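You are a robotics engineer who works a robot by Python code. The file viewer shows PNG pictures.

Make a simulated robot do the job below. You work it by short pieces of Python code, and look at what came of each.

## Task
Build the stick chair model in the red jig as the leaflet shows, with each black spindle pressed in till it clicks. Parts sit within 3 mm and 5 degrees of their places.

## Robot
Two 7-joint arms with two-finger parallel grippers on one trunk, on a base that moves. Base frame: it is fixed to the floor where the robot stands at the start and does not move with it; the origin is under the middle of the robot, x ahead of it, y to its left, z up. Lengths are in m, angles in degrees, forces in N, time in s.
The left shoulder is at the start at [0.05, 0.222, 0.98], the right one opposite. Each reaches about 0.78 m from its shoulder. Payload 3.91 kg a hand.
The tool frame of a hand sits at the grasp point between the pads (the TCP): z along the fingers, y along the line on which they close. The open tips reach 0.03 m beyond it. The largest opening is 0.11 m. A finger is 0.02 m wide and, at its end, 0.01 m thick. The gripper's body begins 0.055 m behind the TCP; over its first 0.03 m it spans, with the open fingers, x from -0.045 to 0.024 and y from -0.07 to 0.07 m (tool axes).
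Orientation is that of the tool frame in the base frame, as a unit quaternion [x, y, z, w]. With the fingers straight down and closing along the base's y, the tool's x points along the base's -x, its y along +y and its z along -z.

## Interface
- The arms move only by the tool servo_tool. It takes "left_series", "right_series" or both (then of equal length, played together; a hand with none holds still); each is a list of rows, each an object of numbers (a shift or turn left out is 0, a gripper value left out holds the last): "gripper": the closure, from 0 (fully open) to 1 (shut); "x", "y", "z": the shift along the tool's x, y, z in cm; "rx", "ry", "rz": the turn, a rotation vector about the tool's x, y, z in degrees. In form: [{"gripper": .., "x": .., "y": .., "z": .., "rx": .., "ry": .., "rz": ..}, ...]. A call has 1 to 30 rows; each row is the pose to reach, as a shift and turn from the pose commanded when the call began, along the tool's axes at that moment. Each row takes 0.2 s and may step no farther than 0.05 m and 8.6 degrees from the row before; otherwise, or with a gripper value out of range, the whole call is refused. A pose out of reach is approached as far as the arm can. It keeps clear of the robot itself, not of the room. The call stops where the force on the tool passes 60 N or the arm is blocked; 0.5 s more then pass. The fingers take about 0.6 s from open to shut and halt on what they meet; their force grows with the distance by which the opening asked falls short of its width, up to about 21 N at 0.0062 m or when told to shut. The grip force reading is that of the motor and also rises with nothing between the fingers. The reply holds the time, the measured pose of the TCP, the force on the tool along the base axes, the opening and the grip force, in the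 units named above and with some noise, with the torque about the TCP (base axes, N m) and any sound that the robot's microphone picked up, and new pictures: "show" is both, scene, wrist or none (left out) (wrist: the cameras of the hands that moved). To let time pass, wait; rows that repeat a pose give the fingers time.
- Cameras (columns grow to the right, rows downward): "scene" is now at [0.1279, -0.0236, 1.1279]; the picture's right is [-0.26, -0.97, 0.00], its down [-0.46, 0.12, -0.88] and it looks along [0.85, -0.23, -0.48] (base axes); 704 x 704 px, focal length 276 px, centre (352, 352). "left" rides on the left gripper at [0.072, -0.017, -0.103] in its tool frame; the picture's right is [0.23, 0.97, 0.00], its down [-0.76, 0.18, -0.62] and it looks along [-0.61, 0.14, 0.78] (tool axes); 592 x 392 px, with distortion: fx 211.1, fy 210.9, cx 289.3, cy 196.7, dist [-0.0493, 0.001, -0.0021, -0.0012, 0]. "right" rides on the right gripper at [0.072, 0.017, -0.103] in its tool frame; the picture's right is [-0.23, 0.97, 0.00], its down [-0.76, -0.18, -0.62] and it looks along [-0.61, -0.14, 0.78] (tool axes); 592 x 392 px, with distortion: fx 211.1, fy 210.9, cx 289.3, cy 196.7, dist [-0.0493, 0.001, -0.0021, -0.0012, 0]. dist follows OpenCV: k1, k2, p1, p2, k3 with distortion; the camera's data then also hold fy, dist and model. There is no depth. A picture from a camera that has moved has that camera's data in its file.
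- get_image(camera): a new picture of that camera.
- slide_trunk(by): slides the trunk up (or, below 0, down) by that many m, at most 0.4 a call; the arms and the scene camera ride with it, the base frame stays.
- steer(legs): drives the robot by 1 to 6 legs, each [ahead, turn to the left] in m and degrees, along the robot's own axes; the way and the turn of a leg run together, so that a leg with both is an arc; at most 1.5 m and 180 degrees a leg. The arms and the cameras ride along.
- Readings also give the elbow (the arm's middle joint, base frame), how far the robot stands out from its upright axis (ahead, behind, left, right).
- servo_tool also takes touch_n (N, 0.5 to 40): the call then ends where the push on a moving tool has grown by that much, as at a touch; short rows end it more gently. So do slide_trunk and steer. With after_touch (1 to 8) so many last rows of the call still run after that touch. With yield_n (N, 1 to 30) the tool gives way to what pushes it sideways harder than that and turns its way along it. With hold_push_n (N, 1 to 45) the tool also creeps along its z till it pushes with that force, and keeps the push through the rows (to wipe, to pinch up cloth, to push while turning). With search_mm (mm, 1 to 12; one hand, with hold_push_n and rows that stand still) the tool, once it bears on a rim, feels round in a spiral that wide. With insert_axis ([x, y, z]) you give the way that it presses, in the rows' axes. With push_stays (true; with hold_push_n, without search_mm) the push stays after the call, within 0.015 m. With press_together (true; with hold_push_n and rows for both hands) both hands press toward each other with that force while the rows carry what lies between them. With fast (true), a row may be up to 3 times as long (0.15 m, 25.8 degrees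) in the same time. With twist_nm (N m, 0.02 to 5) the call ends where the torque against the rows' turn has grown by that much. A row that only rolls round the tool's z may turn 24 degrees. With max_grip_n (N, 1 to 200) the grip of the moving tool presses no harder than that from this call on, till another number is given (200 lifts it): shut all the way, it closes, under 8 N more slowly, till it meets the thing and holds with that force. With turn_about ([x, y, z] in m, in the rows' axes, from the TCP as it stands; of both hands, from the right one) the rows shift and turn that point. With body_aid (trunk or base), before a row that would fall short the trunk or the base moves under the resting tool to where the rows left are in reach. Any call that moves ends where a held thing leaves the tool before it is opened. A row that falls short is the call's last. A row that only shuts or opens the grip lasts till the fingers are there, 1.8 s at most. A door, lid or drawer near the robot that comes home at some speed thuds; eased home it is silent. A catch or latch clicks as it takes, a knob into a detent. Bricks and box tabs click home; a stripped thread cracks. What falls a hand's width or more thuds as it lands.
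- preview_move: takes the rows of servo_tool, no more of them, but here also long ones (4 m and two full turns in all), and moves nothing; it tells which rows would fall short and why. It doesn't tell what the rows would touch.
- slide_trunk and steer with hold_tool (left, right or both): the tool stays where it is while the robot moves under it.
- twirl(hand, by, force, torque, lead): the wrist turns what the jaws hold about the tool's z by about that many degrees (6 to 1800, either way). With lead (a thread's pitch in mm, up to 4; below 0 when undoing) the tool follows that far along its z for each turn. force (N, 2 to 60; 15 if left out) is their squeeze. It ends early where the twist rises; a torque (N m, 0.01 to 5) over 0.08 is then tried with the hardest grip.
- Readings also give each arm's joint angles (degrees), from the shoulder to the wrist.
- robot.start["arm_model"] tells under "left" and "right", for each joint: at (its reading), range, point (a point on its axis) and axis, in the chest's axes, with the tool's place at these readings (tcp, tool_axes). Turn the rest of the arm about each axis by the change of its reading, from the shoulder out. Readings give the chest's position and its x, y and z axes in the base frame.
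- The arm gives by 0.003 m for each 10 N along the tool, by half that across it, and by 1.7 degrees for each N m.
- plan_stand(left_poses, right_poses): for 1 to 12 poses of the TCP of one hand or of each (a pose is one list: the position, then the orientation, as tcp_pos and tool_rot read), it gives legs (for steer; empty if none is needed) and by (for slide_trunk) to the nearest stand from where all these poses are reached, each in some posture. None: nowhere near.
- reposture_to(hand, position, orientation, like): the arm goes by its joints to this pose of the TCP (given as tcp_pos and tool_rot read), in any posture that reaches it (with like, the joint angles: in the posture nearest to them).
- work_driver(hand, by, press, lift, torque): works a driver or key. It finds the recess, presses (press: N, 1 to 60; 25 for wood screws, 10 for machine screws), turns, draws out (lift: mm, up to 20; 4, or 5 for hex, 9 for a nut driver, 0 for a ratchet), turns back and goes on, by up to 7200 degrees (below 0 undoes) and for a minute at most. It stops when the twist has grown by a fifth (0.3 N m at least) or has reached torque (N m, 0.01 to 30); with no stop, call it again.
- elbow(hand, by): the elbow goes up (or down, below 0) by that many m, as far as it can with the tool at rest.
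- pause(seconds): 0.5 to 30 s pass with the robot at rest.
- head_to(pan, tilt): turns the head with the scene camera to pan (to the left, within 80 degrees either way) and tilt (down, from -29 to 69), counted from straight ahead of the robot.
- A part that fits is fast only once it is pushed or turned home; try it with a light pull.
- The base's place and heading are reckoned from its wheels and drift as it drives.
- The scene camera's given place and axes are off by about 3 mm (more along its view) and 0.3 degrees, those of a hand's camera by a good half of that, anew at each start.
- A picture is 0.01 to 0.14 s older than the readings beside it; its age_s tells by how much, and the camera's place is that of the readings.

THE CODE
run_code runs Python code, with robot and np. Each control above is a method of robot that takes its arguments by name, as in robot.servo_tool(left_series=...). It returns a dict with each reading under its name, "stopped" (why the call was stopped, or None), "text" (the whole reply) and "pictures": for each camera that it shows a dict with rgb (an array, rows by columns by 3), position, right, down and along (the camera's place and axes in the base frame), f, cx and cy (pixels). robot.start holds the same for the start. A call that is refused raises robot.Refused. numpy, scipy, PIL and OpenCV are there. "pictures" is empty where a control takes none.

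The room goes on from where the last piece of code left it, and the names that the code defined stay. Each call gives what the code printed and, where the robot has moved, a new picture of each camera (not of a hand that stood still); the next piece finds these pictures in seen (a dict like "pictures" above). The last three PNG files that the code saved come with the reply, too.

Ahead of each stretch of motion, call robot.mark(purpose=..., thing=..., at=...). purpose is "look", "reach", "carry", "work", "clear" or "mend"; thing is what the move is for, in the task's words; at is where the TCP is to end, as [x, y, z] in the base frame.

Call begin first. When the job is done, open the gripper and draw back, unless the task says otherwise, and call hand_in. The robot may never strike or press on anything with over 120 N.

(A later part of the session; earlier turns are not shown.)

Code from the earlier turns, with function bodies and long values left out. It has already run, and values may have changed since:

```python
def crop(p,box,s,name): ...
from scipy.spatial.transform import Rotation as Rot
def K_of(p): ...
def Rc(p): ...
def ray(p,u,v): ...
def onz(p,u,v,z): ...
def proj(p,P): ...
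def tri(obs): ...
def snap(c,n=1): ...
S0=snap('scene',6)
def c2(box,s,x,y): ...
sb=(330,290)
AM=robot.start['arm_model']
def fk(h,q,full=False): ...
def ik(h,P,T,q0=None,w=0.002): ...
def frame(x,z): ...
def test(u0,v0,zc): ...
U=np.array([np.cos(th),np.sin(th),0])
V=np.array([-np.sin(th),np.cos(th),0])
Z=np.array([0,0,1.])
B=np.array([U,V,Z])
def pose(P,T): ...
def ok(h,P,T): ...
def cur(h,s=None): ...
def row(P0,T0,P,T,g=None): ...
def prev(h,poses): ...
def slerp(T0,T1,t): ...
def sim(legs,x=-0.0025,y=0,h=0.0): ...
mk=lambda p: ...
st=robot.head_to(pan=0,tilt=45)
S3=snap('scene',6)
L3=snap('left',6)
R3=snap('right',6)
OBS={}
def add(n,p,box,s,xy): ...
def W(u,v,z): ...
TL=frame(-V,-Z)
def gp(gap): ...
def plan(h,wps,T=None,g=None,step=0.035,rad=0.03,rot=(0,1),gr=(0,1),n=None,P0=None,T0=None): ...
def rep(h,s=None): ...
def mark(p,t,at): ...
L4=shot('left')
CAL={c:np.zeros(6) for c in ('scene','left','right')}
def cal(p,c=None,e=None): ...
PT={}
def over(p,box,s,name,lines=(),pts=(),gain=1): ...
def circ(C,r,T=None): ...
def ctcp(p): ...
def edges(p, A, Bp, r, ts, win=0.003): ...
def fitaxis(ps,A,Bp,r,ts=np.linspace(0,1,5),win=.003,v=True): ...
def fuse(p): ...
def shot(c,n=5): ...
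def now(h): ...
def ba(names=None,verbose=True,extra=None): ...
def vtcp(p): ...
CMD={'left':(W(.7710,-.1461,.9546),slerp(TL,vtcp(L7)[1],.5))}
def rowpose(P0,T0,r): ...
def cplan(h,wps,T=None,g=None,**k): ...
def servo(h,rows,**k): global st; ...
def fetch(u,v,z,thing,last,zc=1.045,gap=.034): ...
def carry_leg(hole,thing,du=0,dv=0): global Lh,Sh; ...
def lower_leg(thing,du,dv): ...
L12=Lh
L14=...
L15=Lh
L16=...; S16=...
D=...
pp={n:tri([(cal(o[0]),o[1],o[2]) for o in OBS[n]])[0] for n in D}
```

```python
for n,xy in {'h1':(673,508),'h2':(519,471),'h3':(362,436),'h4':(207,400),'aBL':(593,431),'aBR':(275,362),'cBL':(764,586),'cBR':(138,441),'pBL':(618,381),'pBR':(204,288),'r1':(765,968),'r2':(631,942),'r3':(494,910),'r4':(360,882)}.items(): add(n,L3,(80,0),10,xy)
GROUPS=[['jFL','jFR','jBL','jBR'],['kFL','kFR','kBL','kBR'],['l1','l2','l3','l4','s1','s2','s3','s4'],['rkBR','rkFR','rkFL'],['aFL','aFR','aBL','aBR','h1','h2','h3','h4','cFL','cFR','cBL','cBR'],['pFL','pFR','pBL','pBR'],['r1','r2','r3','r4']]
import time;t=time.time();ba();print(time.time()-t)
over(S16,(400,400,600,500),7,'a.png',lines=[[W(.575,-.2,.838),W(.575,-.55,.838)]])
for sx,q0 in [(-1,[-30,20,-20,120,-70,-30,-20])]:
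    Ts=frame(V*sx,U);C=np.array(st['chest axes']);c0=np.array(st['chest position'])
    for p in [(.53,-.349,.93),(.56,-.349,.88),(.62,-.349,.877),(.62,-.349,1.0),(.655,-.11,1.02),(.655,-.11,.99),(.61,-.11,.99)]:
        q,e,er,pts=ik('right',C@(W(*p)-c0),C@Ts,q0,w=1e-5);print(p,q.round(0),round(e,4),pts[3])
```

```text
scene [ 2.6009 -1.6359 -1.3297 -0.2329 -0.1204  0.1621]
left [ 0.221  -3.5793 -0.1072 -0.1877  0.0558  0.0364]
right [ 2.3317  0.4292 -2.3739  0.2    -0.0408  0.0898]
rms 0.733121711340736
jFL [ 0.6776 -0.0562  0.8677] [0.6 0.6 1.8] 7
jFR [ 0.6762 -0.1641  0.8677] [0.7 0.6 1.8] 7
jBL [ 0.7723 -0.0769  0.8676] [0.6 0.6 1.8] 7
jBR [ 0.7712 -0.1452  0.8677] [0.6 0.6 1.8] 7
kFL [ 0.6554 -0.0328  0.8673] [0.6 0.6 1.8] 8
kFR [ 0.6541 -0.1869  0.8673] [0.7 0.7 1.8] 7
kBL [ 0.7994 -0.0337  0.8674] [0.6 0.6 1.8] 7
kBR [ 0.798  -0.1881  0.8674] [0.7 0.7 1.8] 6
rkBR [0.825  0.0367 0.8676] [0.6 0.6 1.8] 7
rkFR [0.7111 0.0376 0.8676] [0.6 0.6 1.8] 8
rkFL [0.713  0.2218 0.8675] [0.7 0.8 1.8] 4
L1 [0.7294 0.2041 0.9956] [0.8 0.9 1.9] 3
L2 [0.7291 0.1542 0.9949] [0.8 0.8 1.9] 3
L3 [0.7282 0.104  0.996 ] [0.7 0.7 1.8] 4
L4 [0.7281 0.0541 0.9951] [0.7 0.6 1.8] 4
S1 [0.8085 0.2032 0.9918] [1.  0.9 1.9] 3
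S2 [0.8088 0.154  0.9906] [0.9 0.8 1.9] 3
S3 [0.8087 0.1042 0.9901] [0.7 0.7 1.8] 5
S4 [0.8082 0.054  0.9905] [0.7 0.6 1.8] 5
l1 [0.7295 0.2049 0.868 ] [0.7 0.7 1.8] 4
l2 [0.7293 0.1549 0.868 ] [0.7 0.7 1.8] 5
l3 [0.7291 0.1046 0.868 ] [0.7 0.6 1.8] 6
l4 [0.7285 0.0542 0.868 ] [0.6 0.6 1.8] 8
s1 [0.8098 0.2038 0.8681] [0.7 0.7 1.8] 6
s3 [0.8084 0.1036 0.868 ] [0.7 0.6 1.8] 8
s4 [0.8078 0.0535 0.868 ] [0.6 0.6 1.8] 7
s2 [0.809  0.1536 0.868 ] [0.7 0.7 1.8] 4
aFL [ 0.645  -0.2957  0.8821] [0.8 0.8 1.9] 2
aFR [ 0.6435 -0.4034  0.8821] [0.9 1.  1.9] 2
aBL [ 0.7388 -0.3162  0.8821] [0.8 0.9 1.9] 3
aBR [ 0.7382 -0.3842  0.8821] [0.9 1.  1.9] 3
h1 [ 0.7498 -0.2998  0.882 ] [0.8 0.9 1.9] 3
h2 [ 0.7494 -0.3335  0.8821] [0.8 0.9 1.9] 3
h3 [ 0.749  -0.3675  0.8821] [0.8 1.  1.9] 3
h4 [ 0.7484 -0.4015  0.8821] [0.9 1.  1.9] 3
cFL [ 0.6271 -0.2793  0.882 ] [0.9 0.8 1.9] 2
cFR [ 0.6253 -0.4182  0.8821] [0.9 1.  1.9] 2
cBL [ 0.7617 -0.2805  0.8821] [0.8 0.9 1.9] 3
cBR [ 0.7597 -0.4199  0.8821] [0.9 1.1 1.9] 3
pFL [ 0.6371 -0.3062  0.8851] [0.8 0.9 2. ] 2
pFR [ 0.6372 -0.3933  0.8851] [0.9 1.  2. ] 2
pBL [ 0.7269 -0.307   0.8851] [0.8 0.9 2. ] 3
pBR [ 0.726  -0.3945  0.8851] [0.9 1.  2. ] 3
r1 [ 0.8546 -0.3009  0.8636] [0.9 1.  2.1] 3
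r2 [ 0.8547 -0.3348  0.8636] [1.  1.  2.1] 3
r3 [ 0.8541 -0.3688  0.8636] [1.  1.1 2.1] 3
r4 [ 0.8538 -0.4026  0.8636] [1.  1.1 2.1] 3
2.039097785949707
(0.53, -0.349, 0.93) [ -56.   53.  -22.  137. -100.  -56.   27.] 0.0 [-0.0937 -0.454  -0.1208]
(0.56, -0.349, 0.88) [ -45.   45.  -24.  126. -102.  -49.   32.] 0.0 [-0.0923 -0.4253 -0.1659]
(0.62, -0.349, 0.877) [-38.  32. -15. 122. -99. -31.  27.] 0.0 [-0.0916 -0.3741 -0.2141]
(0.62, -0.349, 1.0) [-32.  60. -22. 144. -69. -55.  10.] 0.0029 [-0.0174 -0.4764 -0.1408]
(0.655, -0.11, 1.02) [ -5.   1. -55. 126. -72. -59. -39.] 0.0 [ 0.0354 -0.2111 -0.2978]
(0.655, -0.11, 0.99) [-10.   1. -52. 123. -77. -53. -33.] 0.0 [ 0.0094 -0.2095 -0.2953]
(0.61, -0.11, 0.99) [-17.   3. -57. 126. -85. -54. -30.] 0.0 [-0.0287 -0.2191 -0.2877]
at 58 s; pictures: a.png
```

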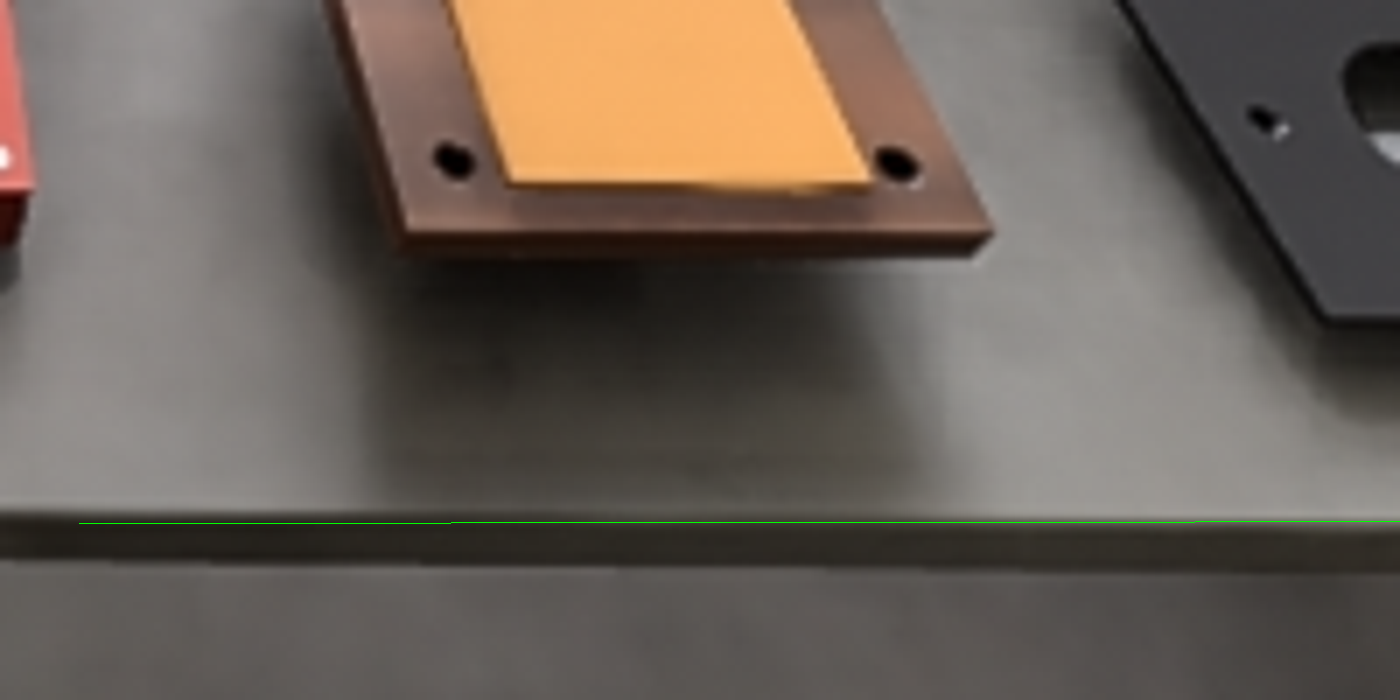

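```python
print('stand front',B@onz(S0,*c2(sb,7,990,395),.84),B@onz(S0,*c2(sb,7,1203,388),.84))
P,T=vtcp(L4)
for xy in [(920,962),(975,1100),(1030,1120),(1105,1320)]:
    o,d=ray(cal(L4),*c2((175,0),6,*xy));o=T.T@(o-P);d=T.T@d;print(o+d*(.01-o[0])/d[0]-[0,.0195,0])
for xy in [(365,241),(372,245)]:
    o,d=ray(cal(L4),*xy);o=T.T@(o-P);d=T.T@d;print(o+d*(.012-o[0])/d[0]-[0,.0195,0])
yaw=Rot.from_euler('z',-0.6,degrees=True).as_matrix()
Ts=yaw@frame(-V,U)
qa=np.array(st['right_joint angles'])
qb,e,er,pts=ik('right',C@(W(.54,-.348,.92)-c0),C@Ts,[-45,30,-20,130,-90,-35,15],w=1e-5);print(qb,e)
for t in np.linspace(0,1,11):
    P,T,pts=fk('right',qa+(qb-qa)*t,True);print(round(t,1),B@(C.T@P+c0),T[:,2],'wrist',B@(C.T@pts[5]+c0),'elb',B@(C.T@pts[3]+c0))
```

```text
stand front [ 0.6654 -0.3122  0.84  ] [ 0.665  -0.3839  0.84  ]
[0.01   0.0065 0.0312]
[0.01   0.0081 0.0035]
[0.01   0.0137 0.0019]
[ 0.01    0.0141 -0.0264]
[ 0.012   0.0117 -0.0418]
[ 0.012   0.0145 -0.0435]
[ -56.1454   42.425   -16.5543  135.0532 -103.1465  -46.2858   28.7053] 9.062610683906365e-08
0.0 [ 0.6159 -0.3199  1.3031] [ 0.001   0.0014 -1.    ] wrist [ 0.6157 -0.3201  1.4931] elb [ 0.4598 -0.5218  1.3575]
0.1 [ 0.6644 -0.2609  1.2196] [-0.0336  0.2112 -0.9769] wrist [ 0.6709 -0.301   1.4052] elb [ 0.5125 -0.5203  1.3044]
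0.2 [ 0.685  -0.2022  1.1431] [-0.0763  0.4504 -0.8896] wrist [ 0.6996 -0.2877  1.3121] elb [ 0.5445 -0.5191  1.2364]
0.3 [ 0.6866 -0.1505  1.0831] [-0.0909  0.6827 -0.725 ] wrist [ 0.704  -0.2802  1.2208] elb [ 0.5521 -0.5183  1.1613]
0.4 [ 0.6806 -0.1138  1.0414] [-0.0356  0.8653 -0.5   ] wrist [ 0.6875 -0.2782  1.1364] elb [ 0.534  -0.5178  1.0876]
0.5 [ 0.675  -0.0992  1.0126] [ 0.1133  0.9585 -0.2617] wrist [ 0.6536 -0.2813  1.0623] elb [ 0.4921 -0.5175  1.024 ]
0.6 [ 0.6708 -0.1108  0.9881] [ 0.3425  0.937  -0.0688] wrist [ 0.6059 -0.2889  1.0012] elb [ 0.4312 -0.5176  0.978 ]
0.7 [ 0.6618 -0.1485  0.9622] [0.6016 0.7979 0.0376] wrist [ 0.5476 -0.3002  0.955 ] elb [ 0.358  -0.5179  0.9551]
0.8 [ 0.6392 -0.207   0.9363] [0.8244 0.5632 0.0562] wrist [ 0.4826 -0.3141  0.9256] elb [ 0.2813 -0.5184  0.9581]
0.9 [ 0.5977 -0.2772  0.9187] [0.9609 0.2757 0.0251] wrist [ 0.4152 -0.3297  0.9139] elb [ 0.2099 -0.5191  0.987 ]
1.0 [ 0.54  -0.348  0.92 ] [ 0.9999 -0.0116  0.0001] wrist [ 0.35   -0.3459  0.92  ] elb [ 0.1525 -0.5199  1.0384]
at 58 s; pictures: none, as the robot has not moved
```

```python
CMD['right']=now('right')
def wfk(h,q):
    P,T=fk(h,q);return C.T@P+c0,Rot.from_matrix(C.T@T).as_matrix()
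tail=[(W(*p),Ts) for p in [(.565,-.3485,.879),(.626,-.349,.878),(.63,-.349,.93),(.65,-.28,1.02),(.658,-.11,1.02),(.658,-.11,.99),(.61,-.11,.99)]]
qe,_,_,_=ik('right',C@(tail[0][0]-c0),C@Ts,[-45,30,-20,130,-90,-35,15],w=1e-5)
rng=np.random.default_rng(0);cands=[]
for k in range(600):
    qm=(qa+qe)/2+rng.normal(size=7)*[15,20,25,15,30,30,30]+[0,0,20,0,0,-40,0]
    qs=[(1-t)**2*qa+2*t*(1-t)*qm+t*t*qe for t in np.linspace(0,1,21)]
    ps=[wfk('right',q) for q in qs];uvz=np.array([B@p[0] for p in ps])
    if uvz[:,1].max()>-.29 or np.any((uvz[:,0]>.61)&(uvz[:,2]<.985)):continue
    L=np.linalg.norm(np.diff(uvz,axis=0),axis=1).sum();A=sum(Rot.from_matrix(a[1].T@b[1]).magnitude() for a,b in zip(ps,ps[1:]))
    cands.append((L+.15*A,L,np.degrees(A),qm,ps))
cands.sort(key=lambda c:c[0]);print(len(cands))
def cprev(h,poses): return robot.preview_move(**{h+'_series':[row(*CMD[h],P,T) for P,T in poses]})['text']
for c in cands[:8]: print(round(c[1],2),round(c[2]),c[3].round(),cprev('right',c[4][1:-1]+tail)[:170])
```

```text
0
at 58 s; pictures: none, as the robot has not moved
```

```python
P0,T0=CMD['right']
def cand(pm,rv,e):
    ps=[]
    for t in np.linspace(0,1,15)[1:]:
        P=(1-t)**2*P0+2*t*(1-t)*pm+t*t*tail[0][0]
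        T=Rot.from_rotvec(rv*np.sin(np.pi*t**e)).as_matrix()@slerp(T0,Ts,t**e);ps.append((P,T))
    return ps
t0=time.time();good=[]
for pm in [W(.56,-.36,1.05),W(.58,-.46,1.05)]:
  for a in (0,25,50):
    for e in (1,1.6):
        ps=cand(pm,U*np.radians(a),e);r=cprev('right',ps+tail[1:]);print(B@pm,a,e,r[:200],round(time.time()-t0,1))
```

```text
[ 0.56 -0.36  1.05] 0 1 right hand would fall short: row 5, 6, 7, 8, 9, 10, 11, 12, 13, 14, 15, 16, 17, 18, 19, 20 (row 5: joint 4 at its end (1 is at the shoulder); short by 0.015 m and 4.0 degrees; another posture of the a 0.5
[ 0.56 -0.36  1.05] 0 1.6 right hand would fall short: row 6, 7, 8, 9, 10, 11, 12, 13, 14, 15, 16, 17, 18, 19, 20 (row 6: joint 4 at its end (1 is at the shoulder); short by 0.01 m and 2.0 degrees; another posture of the arm r 1.1
[ 0.56 -0.36  1.05] 25 1 right hand would fall short: row 5, 6, 7, 8, 9, 10, 11, 12, 13, 14, 15, 16, 17, 18, 19, 20 (row 5: joint 4 at its end (1 is at the shoulder); short by 0.012 m and 3.0 degrees; another posture of the a 1.6
[ 0.56 -0.36  1.05] 25 1.6 right hand would fall short: row 6, 7, 8, 9, 10, 11, 12, 13, 14, 15, 16, 17, 18, 19, 20 (row 6: joint 4 at its end (1 is at the shoulder); short by 0.007 m and 1.0 degrees; another posture of the arm  2.1
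[ 0.56 -0.36  1.05] 50 1 right hand would fall short: row 5, 6, 7, 8, 9, 10, 11, 12, 13, 14, 15, 16, 17, 18, 19, 20 (row 5: joint 4 at its end (1 is at the shoulder); short by 0.006 m and 1.0 degrees; another posture of the a 2.8
[ 0.56 -0.36  1.05] 50 1.6 right hand would fall short: row 7, 8, 9, 10, 11, 12, 13, 14, 15, 16, 17, 18, 19, 20 (row 7: joint 4 at its end (1 is at the shoulder); short by 0.029 m and 7.0 degrees; another posture of the arm rea 3.3
[ 0.58 -0.46  1.05] 0 1 right hand would fall short: row 5, 6, 7, 8, 9, 10, 11, 12, 13, 14, 15, 16, 17, 18, 19, 20 (row 5: joint 4 at its end (1 is at the shoulder); short by 0.012 m and 3.0 degrees; another posture of the a 3.8
[ 0.58 -0.46  1.05] 0 1.6 right hand would fall short: row 7, 8, 9, 10, 11, 12, 13, 14, 15, 16, 17, 18, 19, 20 (row 7: joint 4 at its end (1 is at the shoulder); short by 0.032 m and 9.0 degrees; another posture of the arm rea 4.4
[ 0.58 -0.46  1.05] 25 1 right hand would fall short: row 6, 7, 8, 9, 10, 11, 12, 13, 14, 15, 16, 17, 18, 19, 20 (row 6: joint 4 at its end (1 is at the shoulder); short by 0.031 m and 7.0 degrees; another posture of the arm  5.0
[ 0.58 -0.46  1.05] 25 1.6 right hand would fall short: row 7, 8, 9, 10, 11, 12, 13, 14, 15, 16, 17, 18, 19, 20 (row 7: joint 4 at its end (1 is at the shoulder); short by 0.019 m and 4.0 degrees; another posture of the arm rea 5.6
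[ 0.58 -0.46  1.05] 50 1 right hand would fall short: row 6, 7, 8, 9, 10, 11, 12, 13, 14, 15, 16, 17, 18, 19, 20 (row 6: joint 4 at its end (1 is at the shoulder); short by 0.006 m and 1.0 degrees; another posture of the arm  6.2
[ 0.58 -0.46  1.05] 50 1.6 right hand would fall short: row 8, 9, 10, 11, 12, 13, 14, 15, 16, 17, 18, 19, 20 (row 8: joint 4 at its end (1 is at the shoulder); short by 0.017 m and 5.0 degrees; another posture of the arm reache 6.8
at 58 s; pictures: scene
```

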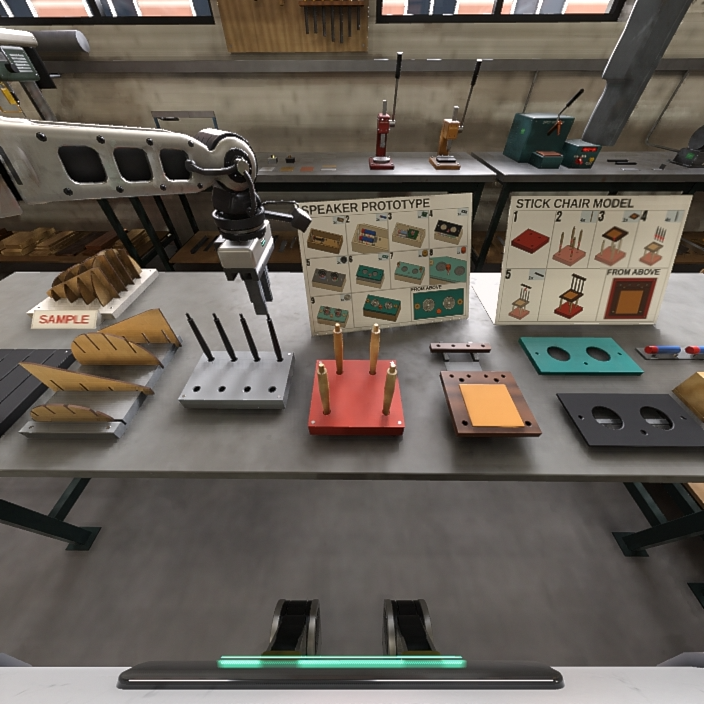

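```python
SH=C.T@np.array([.05,-.2222,0])+c0
def cand(side,a,e,rmid=.31,N=16):
    w0=P0-T0[:,2]*.19-SH;w1=tail[0][0]-Ts[:,2]*.19-SH;wm=W(np.cos(side),-np.sin(side),0)
    ps=[]
    for t in np.linspace(0,1,N+1)[1:]:
        d=(1-t)**2*w0/np.linalg.norm(w0)+2*t*(1-t)*wm+t*t*w1/np.linalg.norm(w1);d/=np.linalg.norm(d)
        r=(1-t)**3*np.linalg.norm(w0)+(1-(1-t)**3-t**3)*rmid+t**3*np.linalg.norm(w1)
        f=min(1,t/e)
        T=Rot.from_rotvec(np.array(a)*np.sin(np.pi*t)).as_matrix()@slerp(T0,Ts,f);ps.append((SH+d*r+T[:,2]*.19,T))
    return ps
for side in (0.2,.6):
  for a in (0,30,60):
    for e in (1,.8):
        ps=cand(side,(U+Z)/1.414*np.radians(a),e);r=cprev('right',ps+tail[1:]);uvz=np.array([B@p[0] for p in ps])
        print(side,a,e,uvz.max(0)[:2],uvz[uvz[:,0]>.6,2].min().round(3),r[r.find('('):][:90] if '(' in r else r)
```

```text
0.2 0 1 [ 0.7718 -0.3442] 0.872 (row 10: joint 5 at its end (1 is at the shoulder); short by 0.012 m and 2.0 degrees; anot
0.2 0 0.8 [ 0.798  -0.3474] 0.887 (row 9: joint 5 at its end (1 is at the shoulder); short by 0.006 m and 2.0 degrees; anoth
0.2 30 1 [ 0.7775 -0.3294] 0.871 (row 10: joint 5 at its end (1 is at the shoulder); short by 0.009 m and 2.0 degrees; anot
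0.2 30 0.8 [ 0.8026 -0.3312] 0.888 (row 10: joint 5, 7 at its end (1 is at the shoulder); short by 0.023 m and 7.0 degrees; a
0.2 60 1 [ 0.7487 -0.2527] 0.872 (row 6: joint 7 at its end (1 is at the shoulder); short by 0.024 m and 8.0 degrees; anoth
0.2 60 0.8 [ 0.7726 -0.2528] 0.889 (row 5: joint 7 at its end (1 is at the shoulder); short by 0.013 m and 5.0 degrees; anoth
0.6 0 1 [ 0.744  -0.3485] 0.872 (row 10: joint 5 at its end (1 is at the shoulder); short by 0.021 m and 4.0 degrees; anot
0.6 0 0.8 [ 0.7702 -0.3485] 0.903 (row 9: joint 5 at its end (1 is at the shoulder); short by 0.01 m and 3.0 degrees; anothe
0.6 30 1 [ 0.7498 -0.3479] 0.871 (row 5: joint 7 at its end (1 is at the shoulder); short by 0.008 m and 2.0 degrees; anoth
0.6 30 0.8 [ 0.7748 -0.3485] 0.905 (row 5: joint 7 at its end (1 is at the shoulder); short by 0.025 m and 7.0 degrees; anoth
0.6 60 1 [ 0.7201 -0.3332] 0.873 (row 5: joint 6, 7 at its end (1 is at the shoulder); short by 0.021 m and 7.0 degrees; an
0.6 60 0.8 [ 0.7449 -0.3359] 0.91 (row 4: joint 7 at its end (1 is at the shoulder); short by 0.012 m and 5.0 degrees; anoth
at 58 s; pictures: scene
```

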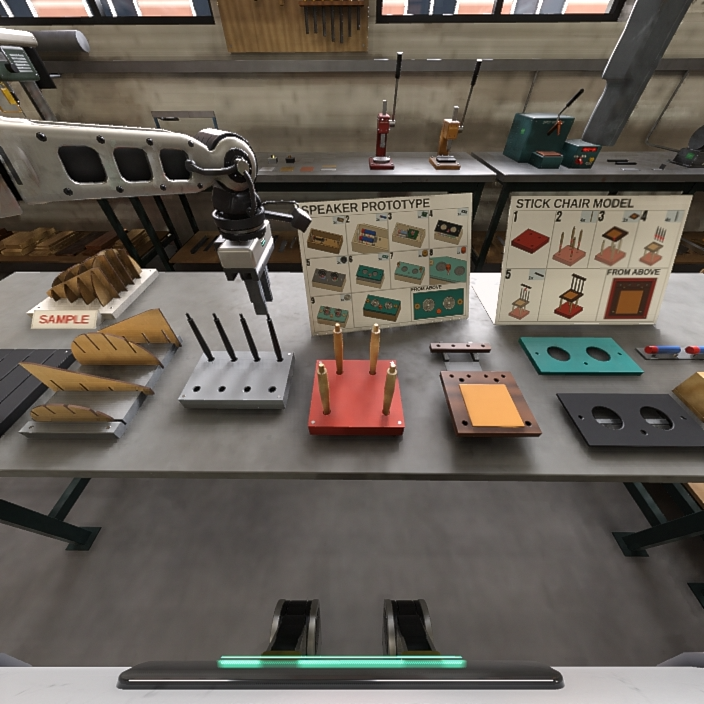

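```python
tops=np.array([PT[n]+Z*.128 for n in ('jFL','jFR','jBL','jBR')]+[W(.82,-.03,1.14)])
lo,hi=np.array(AM['right']['range']).T
def ev(qb,qa=qa,goal=tail[0]):
    ps=[wfk('right',qa+(qb-qa)*t) for t in np.linspace(0,1,13)];X=np.array([p[0] for p in ps]);uvz=X@B.T
    L=np.linalg.norm(np.diff(X,axis=0),axis=1).sum()+np.linalg.norm(X[-1]-goal[0])
    A=sum(Rot.from_matrix(a[1].T@b[1]).magnitude() for a,b in zip(ps,ps[1:]+[goal]))
    cl=np.min(np.linalg.norm(X[:,None]-tops[None],axis=2))
    d=X[-1]-X[0];d/=np.linalg.norm(d);dev=np.linalg.norm(np.cross(X-X[0],d),axis=1).max()
    return L,A,cl,dev,uvz[:,2].min(),uvz,ps
def cost(qb):
    L,A,cl,dev,zm,_,_=ev(qb)
    return L+.12*A+10*max(0,.2-cl)+10*max(0,dev-.14)+10*max(0,1.0-zm)+.0005*np.linalg.norm(qb-qe)
from scipy.optimize import minimize
s=minimize(cost,[-20,60,-10,115,-80,-35,10],bounds=[(-55,100),(10,100),(-90,60),(60,135),(-130,-30),(-90,-30),(-90,90)],method='Powell',options=dict(maxfev=1200))
qb=s.x;L,A,cl,dev,zm,uvz,ps=ev(qb);print(qb.round(),qe.round(),L,np.degrees(A),cl,dev,zm)
for p in ps:print(B@p[0],B@p[1][:,2],B@p[1][:,0])
```

```text
[ 22. 100. -42. 135. -68. -30.  23.] [ -48.   35.  -17.  125. -108.  -40.   34.] 0.6191568112978596 250.09204793359356 0.19999999999767104 0.1017308484791951 1.125545829481383
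[ 0.6159 -0.3199  1.3031] [ 0.0009  0.0014 -1.    ] [-1.     -0.0024 -0.0009]
[ 0.6452 -0.2981  1.2627] [ 0.0173  0.2154 -0.9764] [-0.9798  0.1983  0.0264]
[ 0.6687 -0.2793  1.2295] [ 0.0463  0.4152 -0.9085] [-0.9065  0.3996  0.1365]
[ 0.6885 -0.2663  1.2031] [ 0.0991  0.584  -0.8057] [-0.7699  0.5579  0.3098]
[ 0.7059 -0.2609  1.1824] [ 0.1801  0.709  -0.6818] [-0.5755  0.6381  0.5115]
[ 0.7211 -0.2639  1.1658] [ 0.2862  0.7833 -0.5519] [-0.3462  0.6216  0.7027]
[ 0.7334 -0.2747  1.1522] [ 0.408   0.8066 -0.4278] [-0.1161  0.5106  0.8519]
[ 0.7415 -0.2917  1.1411] [ 0.5327  0.7849 -0.3166] [0.0805 0.3254 0.9422]
[ 0.7448 -0.3123  1.1327] [ 0.648   0.7293 -0.2196] [0.22   0.0968 0.9707]
[ 0.7427 -0.3335  1.1273] [ 0.7446  0.6539 -0.1343] [ 0.2958 -0.1428  0.9445]
[ 0.7358 -0.3521  1.1255] [ 0.8172  0.5736 -0.0562] [ 0.3182 -0.3678  0.8738]
[ 0.7249 -0.3657  1.1272] [0.8651 0.5012 0.0188] [ 0.3092 -0.5624  0.7669]
[ 0.711  -0.3726  1.1318] [0.8904 0.4456 0.0929] [ 0.2945 -0.7195  0.6289]
at 58 s; pictures: none, as the robot has not moved
```

```python
def follow(h,q,poses,n=8):
    out=[];q=np.array(q,float);Pp,Tp=wfk(h,q)
    for P,T in poses:
        for t in np.linspace(0,1,n+1)[1:]:
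            Pt=Pp+(P-Pp)*t;Tt=slerp(Tp,T,t)
            for it in range(2):
                def er(q):
                    p,r=wfk(h,q);return np.r_[p-Pt,Rot.from_matrix(r@Tt.T).as_rotvec()]
                e=er(q);J=np.array([(er(q+np.eye(7)[i]*.01)-e)/.01 for i in range(7)]).T;q=q-np.linalg.pinv(J)@e
        Pp,Tp=P,T;out.append(q.copy())
    return np.array(out)
for qb in ([22,100,-42,135,-68,-30,23],[25,88,-32,125,-68,-35,15]):
    qb=np.array(qb,float);L,A,cl,dev,zm,uvz,ps=ev(qb);print(L,np.degrees(A),cl,dev,zm,uvz[-1],B@ps[-1][1][:,2],B@ps[-1][1][:,0])
    print(follow('right',qb,[(W(.64,-.37,.97),Ts),(W(.58,-.35,.91),Ts)]+tail).round())
```

```text
0.6215824398547382 250.15243186166185 0.2023941988633758 0.1014825856657125 1.1305366201283669 [ 0.7116 -0.3721  1.1374] [0.8883 0.4468 0.1058] [ 0.2872 -0.7203  0.6314]
[[  4.  76. -62. 138. -64. -71.  23.]
 [ -5.  68. -70. 131. -81. -78.  26.]
 [ -7.  64. -72. 125. -85. -79.  29.]
 [  1.  62. -68. 122. -77. -71.  28.]
 [  2.  67. -65. 132. -70. -72.  22.]
 [ 13.  54. -62. 146. -53. -76.  -8.]
 [ 20.  13. -73. 126. -62. -86. -27.]
 [ 18.  15. -74. 122. -64. -84. -21.]
 [ 14.  15. -80. 126. -72. -88. -23.]]
0.7705823670058352 255.260911711239 0.24109808933853316 0.14108907303476137 1.2109116754544291 [ 0.7561 -0.4109  1.2254] [0.8485 0.2935 0.4403] [-0.0554 -0.7782  0.6255]
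[[ -1.  75. -56. 138. -64. -69.  22.]
 [-10.  67. -64. 131. -81. -76.  25.]
 [-11.  64. -67. 125. -86. -77.  29.]
 [ -4.  61. -62. 122. -78. -69.  27.]
 [ -3.  66. -60. 132. -71. -70.  21.]
 [  9.  53. -57. 146. -53. -74. -10.]
 [ 17.  12. -71. 126. -63. -83. -29.]
 [ 16.  14. -72. 122. -66. -81. -23.]
 [ 11.  14. -78. 126. -73. -85. -24.]]
at 58 s; pictures: none, as the robot has not moved
```

```python
qb=np.array([18,94,-40,134,-68,-32,22.]);L,A,cl,dev,zm,uvz,ps=ev(qb);print(cl,dev,zm)
P,T=ps[-1];mark('reach','seat',P)
st=robot.reposture_to(hand='right',position=[float(x) for x in P],orientation=[float(x) for x in Rot.from_matrix(T).as_quat()],like=[float(x) for x in qb])
rep('right');print(st['right_joint angles'],st['chest position'],B@P)
CMD['right']=(P,T)
print(cprev('right',[(W(.63,-.36,.97),Ts),(W(.575,-.35,.92),Ts)]+tail[:3]+[(W(.675,-.27,1.015),Ts)]+tail[4:]))
```

```text
0.1899112489500705 0.10841652504910361 1.1210952764252073
right t 62.8 uvz [ 0.7165 -0.361   1.1243] zaxis [0.8866 0.4401 0.1423] xaxis [ 0.2933 -0.7727  0.5629] F [ 1.0754 -0.3056  0.5   ] M [-0.0019  0.0098 -0.02  ] gap 0.1096 grip 0.0 stop None
[19.8, 94.0, -42.0, 134.2, -67.7, -32.0, 21.6] [0.2527, -0.1504, 1.1811] [ 0.7168 -0.362   1.1242]
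every row is in reach
at 63 s; pictures: scene, right
```

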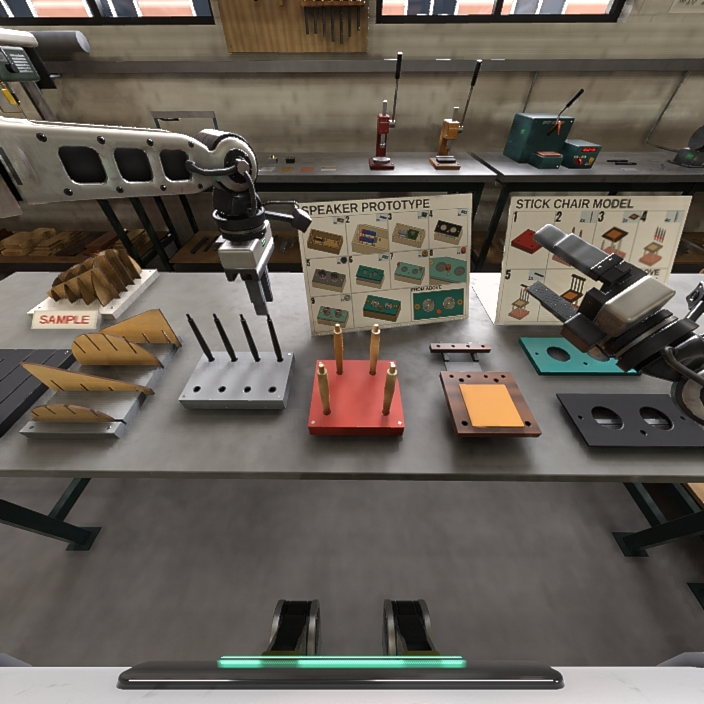

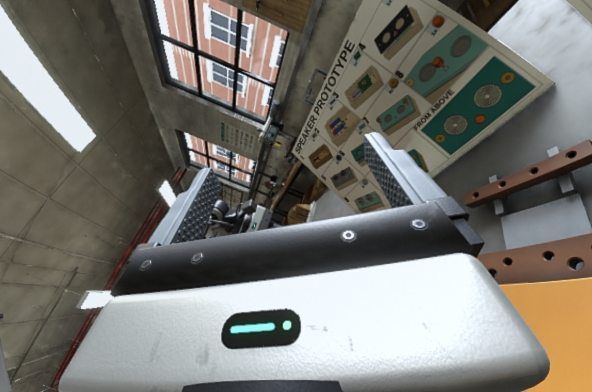

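```python
R17=shot('right')
tgt=W(.578,-.348,.879);mark('reach','seat',tgt)
rows=cplan('right',[W(.645,-.357,.99),W(.572,-.348,.92),tgt],Ts,gp(.03),rad=[.06,.02],step=.035,rot=(0,.6),gr=(0,.5))
print(robot.preview_move(right_series=rows)['text'])
servo('right',rows);print(st['right_joint angles'],st['chest position'])
R18=shot('right');S18=shot('scene')
def box(ns,dz): 
    a=[PT[n] for n in ns+ns[:1]];return [np.array(a),np.array(a)-Z*dz]
over(R17,(440,120,592,300),6,'c.png',pts=[PT[n] for n in PT if n[0] in 'har'])
over(R18,(150,40,450,260),5,'a.png',lines=box(['cFL','cFR','cBR','cBL'],.012)+box(['pFL','pFR','pBR','pBL'],0))
over(S18,(420,335,600,560),5,'b.png',pts=[PT[n] for n in PT if n[0] in 'hac'])
```

```text
every row is in reach
right t 65.6 uvz [ 0.5769 -0.3484  0.8787] zaxis [ 1.     -0.0065 -0.0005] xaxis [-0.0065 -1.      0.0051] F [-0.4913 -0.0928  0.1   ] M [ 0.0135 -0.0178  0.    ] gap 0.0299 grip 0.0 stop None
   > right joints allow a turn about the tool's z of: [140.0, -200.0]
   fused [ 0.5765 -0.348   0.8792] [ 1.     -0.0065  0.0007]  cmd [ 0.578 -0.348  0.879]
[-9.1, 63.2, -66.6, 124.5, -84.5, -75.5, 28.6] [0.2528, -0.1504, 1.1811]
at 66 s; pictures: scene, right, c.png, a.png, b.png
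```

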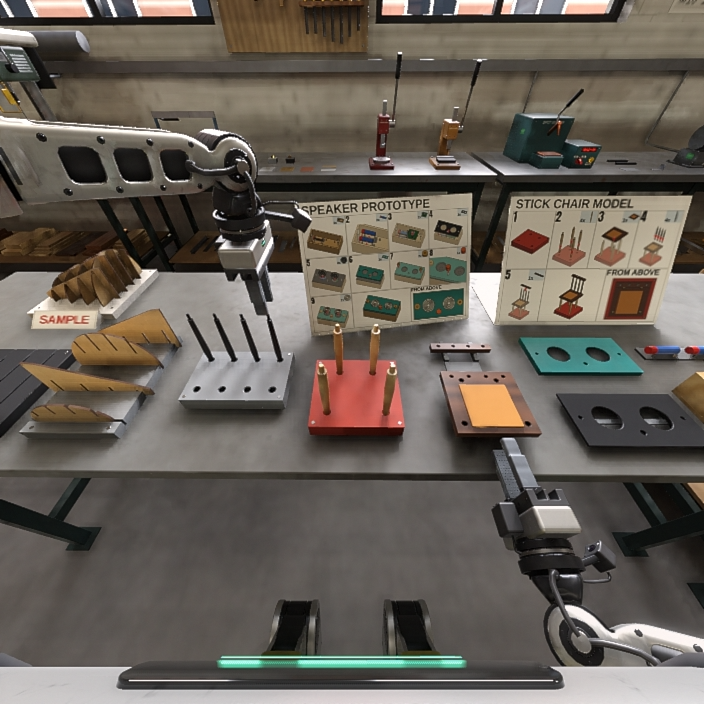

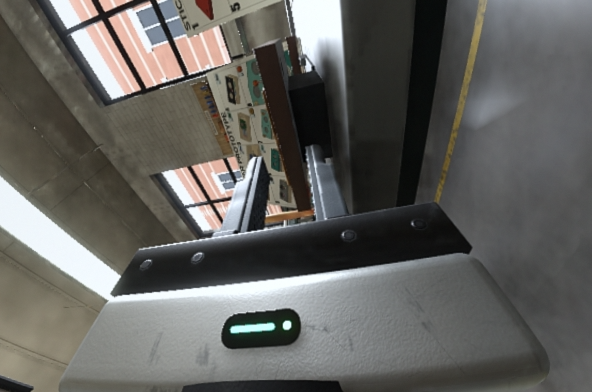

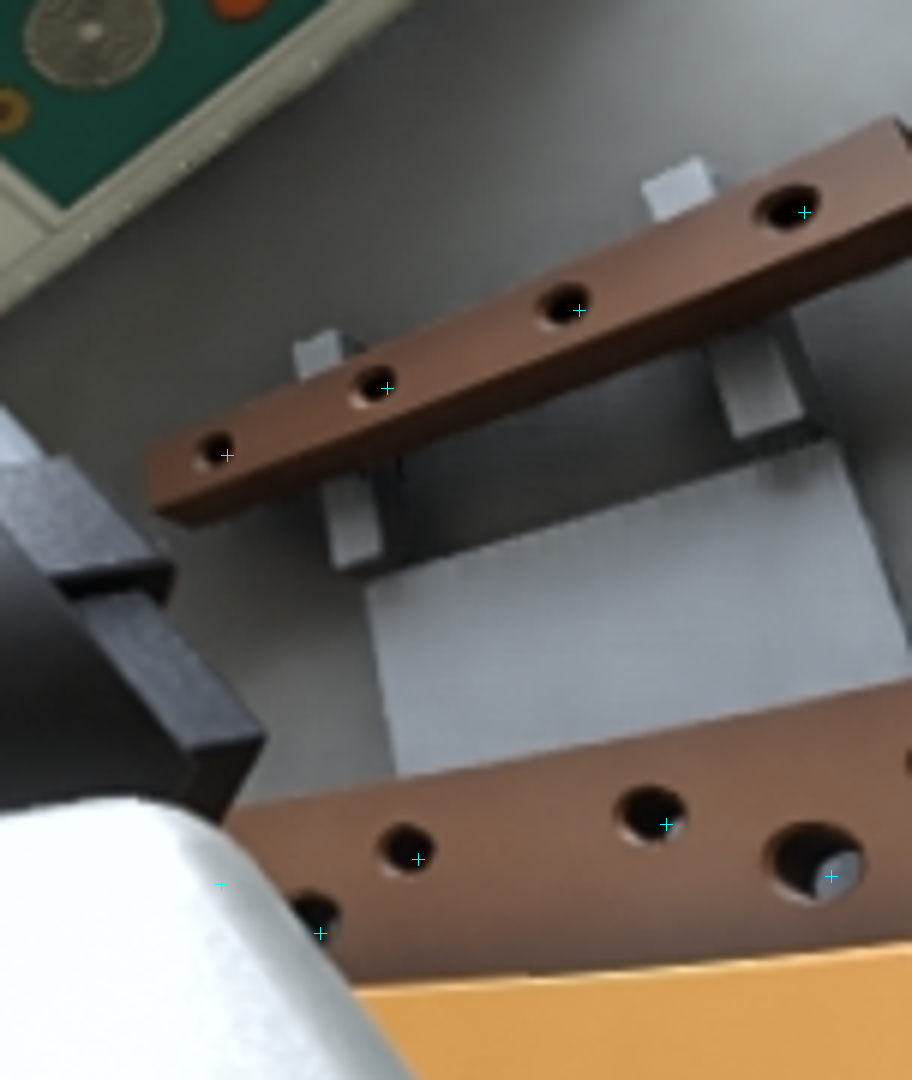

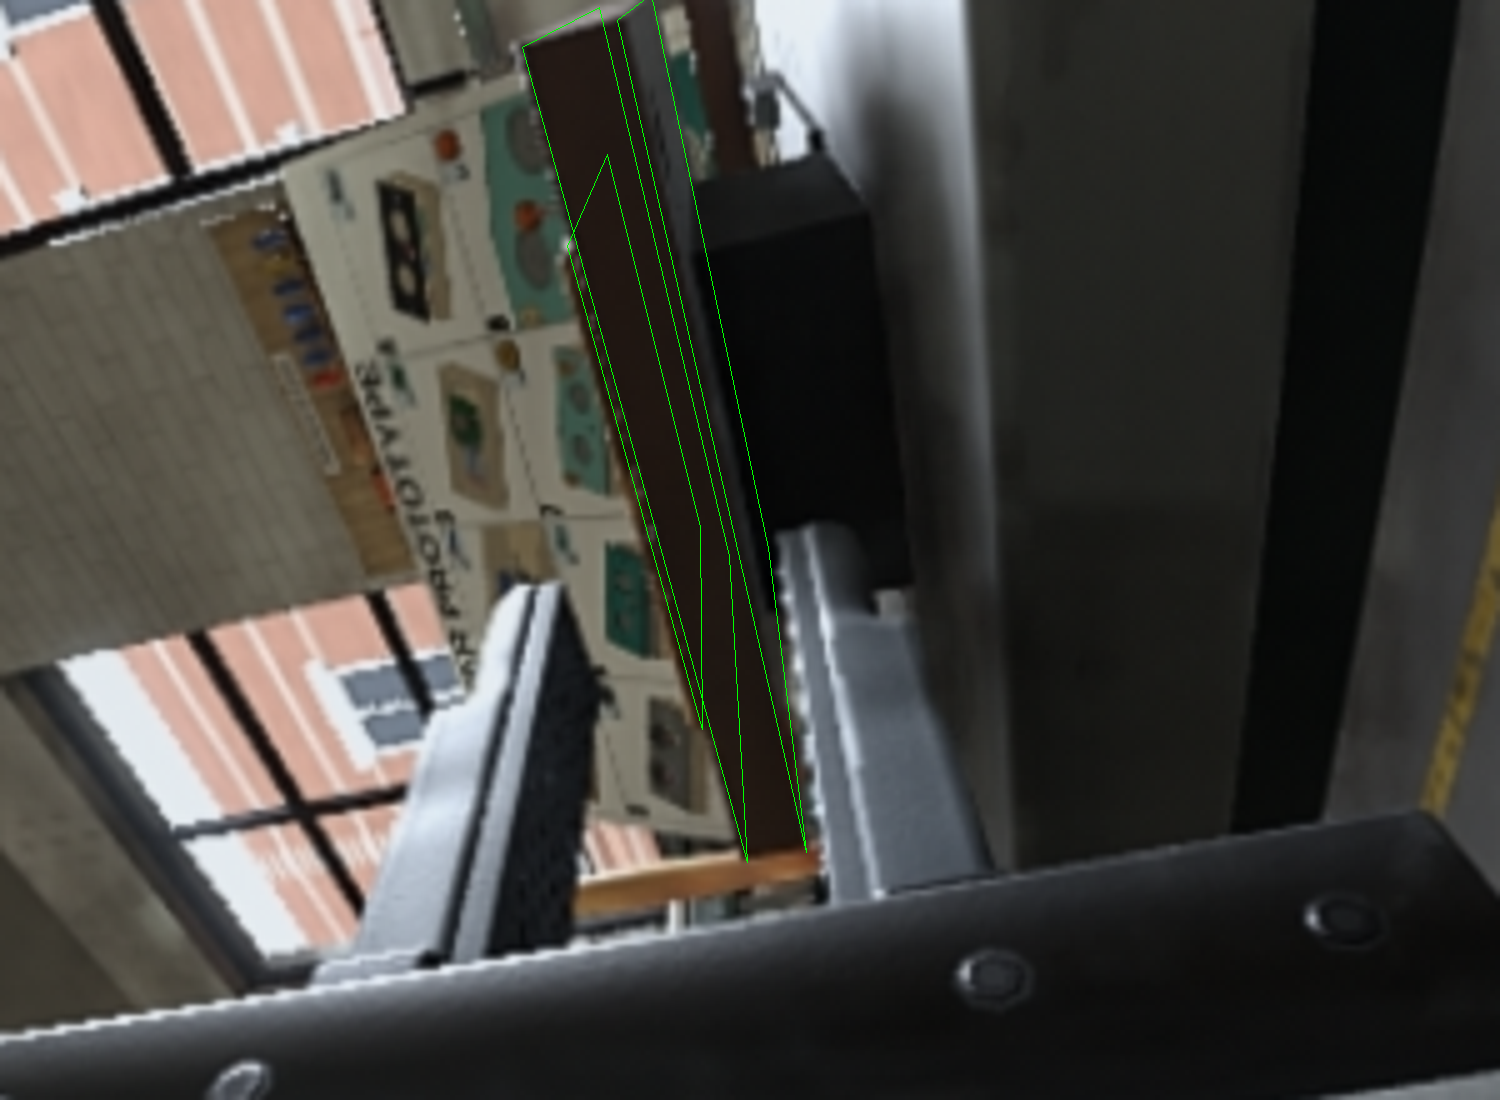

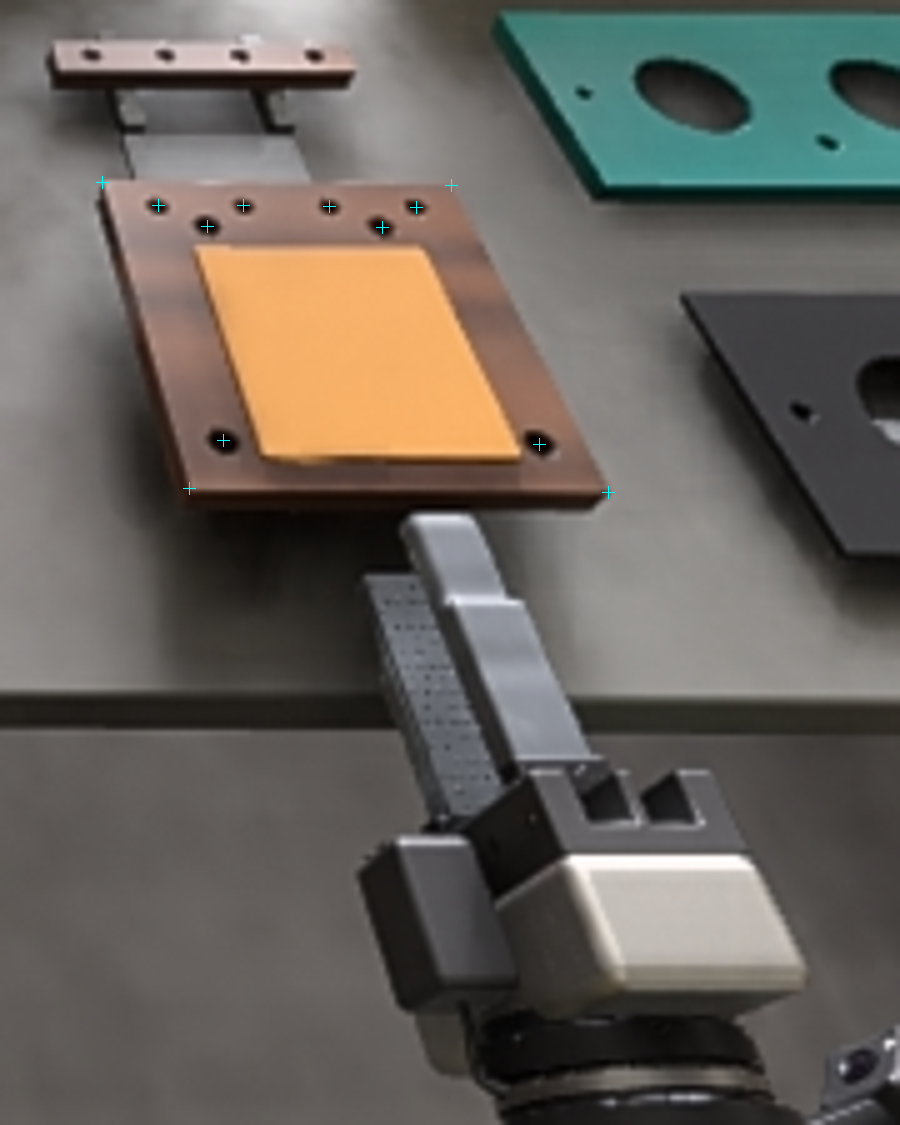

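```python
for n,xy in {'r1':(215,452),'r2':(373,386),'r3':(564,306),'r4':(788,209),'h2':(406,850),'h3':(650,815),'aBR':(813,863)}.items(): add(n,R17,(440,120),6,xy)
for n,xy in {'cFR':(523,49),'cFL':(745,861),'pFR':(564,250)}.items(): add(n,R18,(150,40),5,xy)
FT=[(R18,[(.01,-.015,.03),(-.01,-.015,.03),(.01,.015,.03)],[c2((150,40),5,*a) for a in [(559,583),(603,680),(778,533)]]),
    (L4,[(.01,.0195,.03),(-.01,.0195,.03),(.01,-.0195,.03)],[c2((175,0),6,*a) for a in [(870,955),(822,1088),(528,880)]])]
def extra(X,x,pics):
    r=[]
    for p,tp,uv in FT:
        i=list(CAL).index(p['cam']);P,T=ctcp(p);r.append(((proj(cal(p,x[6*i:6*i+6],0),P+np.array(tp)@T.T)-uv)/.8).ravel())
    return np.concatenate(r)
ba(verbose=[n for n in OBS if n[0] in 'ajhcp' or n in('r1','r4')],extra=extra)
P,T=vtcp(R18);print('vtcp',B@P,B@T[:,2],B@T[:,0])
X,e=tri([(cal(R18),138,247),(cal(S18),*c2((420,335),5,710,770))]);print('body corner',T.T@(X-P),e)
def onu(p,u,v,u0):
    o,d=ray(p,u,v);return o+d*(u0-o@U)/(d@U)
print('edge',[B@onz(cal(R18),*c2((150,40),5,*a),.838) for a in [(1315,20),(1238,820)]],[B@onz(cal(S18),*c2((420,335),5,*a),.838) for a in [(300,694),(700,697)]])
print('stand',B@onz(cal(R18),*c2((150,40),5,868,208),.838),B@onz(cal(R18),*c2((150,40),5,912,585),.838))
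print('seat bottom',B@onu(cal(R18),*c2((150,40),5,619,22),.6253),B@onu(cal(R18),*c2((150,40),5,806,850),.627))
```

```text
scene [ 2.8827 -2.1534 -2.2265 -0.2142 -0.1495  0.1268]
left [ 0.3097 -2.9621 -0.8963 -0.1834  0.0667 -0.0121]
right [ 1.5056  0.21   -3.6521  0.125   0.0415  0.0751]
rms 0.7378702375069082
jFL [ 0.6775 -0.0562  0.8687] [0.4 0.4 0.6] 7
jFR [ 0.6762 -0.1642  0.8687] [0.4 0.4 0.6] 7
jBL [ 0.7723 -0.0769  0.8686] [0.4 0.4 0.6] 7
jBR [ 0.7713 -0.1452  0.8687] [0.4 0.4 0.6] 7
aFL [ 0.6452 -0.296   0.8829] [0.6 0.5 0.6] 2
aFR [ 0.6437 -0.4037  0.8829] [0.7 0.7 0.6] 2
aBL [ 0.739  -0.3164  0.8829] [0.6 0.6 0.6] 3
aBR [ 0.7388 -0.3846  0.8829] [0.5 0.6 0.6] 4
h1 [ 0.75   -0.3     0.8828] [0.6 0.6 0.6] 3
h2 [ 0.7497 -0.3337  0.8828] [0.5 0.5 0.6] 4
h3 [ 0.7493 -0.3677  0.8829] [0.5 0.6 0.6] 4
h4 [ 0.7488 -0.4017  0.8829] [0.6 0.7 0.6] 3
cFL [ 0.6272 -0.2795  0.8829] [0.6 0.5 0.6] 3
cFR [ 0.6257 -0.4186  0.8828] [0.7 0.6 0.6] 3
cBL [ 0.7619 -0.2807  0.8829] [0.6 0.6 0.6] 3
cBR [ 0.7601 -0.4201  0.8829] [0.7 0.7 0.6] 3
pFL [ 0.6371 -0.3063  0.8864] [0.6 0.5 0.7] 2
pFR [ 0.6373 -0.3935  0.8864] [0.7 0.5 0.6] 3
pBL [ 0.7269 -0.307   0.8863] [0.6 0.6 0.7] 3
pBR [ 0.7262 -0.3945  0.8864] [0.6 0.7 0.7] 3
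r1 [ 0.8547 -0.3007  0.8648] [0.6 0.5 0.7] 4
r4 [ 0.854  -0.4027  0.8647] [0.7 0.6 0.7] 4
vtcp [ 0.5766 -0.3478  0.8793] [ 1.     -0.0064  0.0007] [-0.0064 -1.      0.0041]
body corner [ 0.0226 -0.0543 -0.0546] [array([0.6, 0.2]), array([ 0.2, -0. ])]
edge [array([ 0.5177, -0.4149,  0.838 ]), array([ 0.5175, -0.3747,  0.838 ])] [array([ 0.5772, -0.3147,  0.838 ]), array([ 0.5761, -0.4466,  0.838 ])]
stand [ 0.6799 -0.3811  0.838 ] [ 0.683  -0.3026  0.838 ]
seat bottom [ 0.6253 -0.4186  0.8705] [ 0.627  -0.2798  0.8705]
at 66 s; pictures: none, as the robot has not moved
```

```python
tgt=W(.6272,-.3496,.8784);mark('reach','seat',tgt)
servo('right',cplan('right',[tgt],Ts,step=.008),touch_n=4)
if not st['stopped']:
    R19a=shot('right')
    servo('right',[{'gripper':1.0}])
R19=shot('right');S19=shot('scene')
over(R19,(150,0,450,260),5,'a.png',lines=box(['cFL','cFR','cBR','cBL'],.012),gain=1.6)
over(S19,(420,335,600,500),6,'b.png',pts=[PT[n] for n in PT if n[0] in 'hac'])
```

```text
right t 68.0 uvz [ 0.6264 -0.3505  0.8793] zaxis [ 1.     -0.0085 -0.0025] xaxis [-0.0085 -0.9999  0.0053] F [-1.2828 -0.7512 -0.6   ] M [-0.0117  0.008   0.    ] gap 0.0299 grip 0.1 stop None
   > right joints allow a turn about the tool's z of: [140.0, -200.0]
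   fused [ 0.6269 -0.3504  0.879 ] [ 1.     -0.0081 -0.0007]  cmd [ 0.6272 -0.3496  0.8784]
right t 68.5 uvz [ 0.6264 -0.3505  0.8794] zaxis [ 1.     -0.0085 -0.0007] xaxis [-0.0085 -1.      0.0031] F [-1.0809 -0.2042  0.6   ] M [ 0.0289 -0.0454  0.01  ] gap 0.0173 grip 21.1 stop None
   > left_mean force: [-0.04, 0.15, -0.09]
   > right_mean force: [-0.03, 0.02, 0.06]
   > right joints allow a turn about the tool's z of: [140.0, -200.0]
   fused [ 0.6263 -0.3505  0.8789] [ 1.     -0.0083  0.0005]  cmd [ 0.6272 -0.3496  0.8784]
at 69 s; pictures: scene, right, a.png, b.png
```

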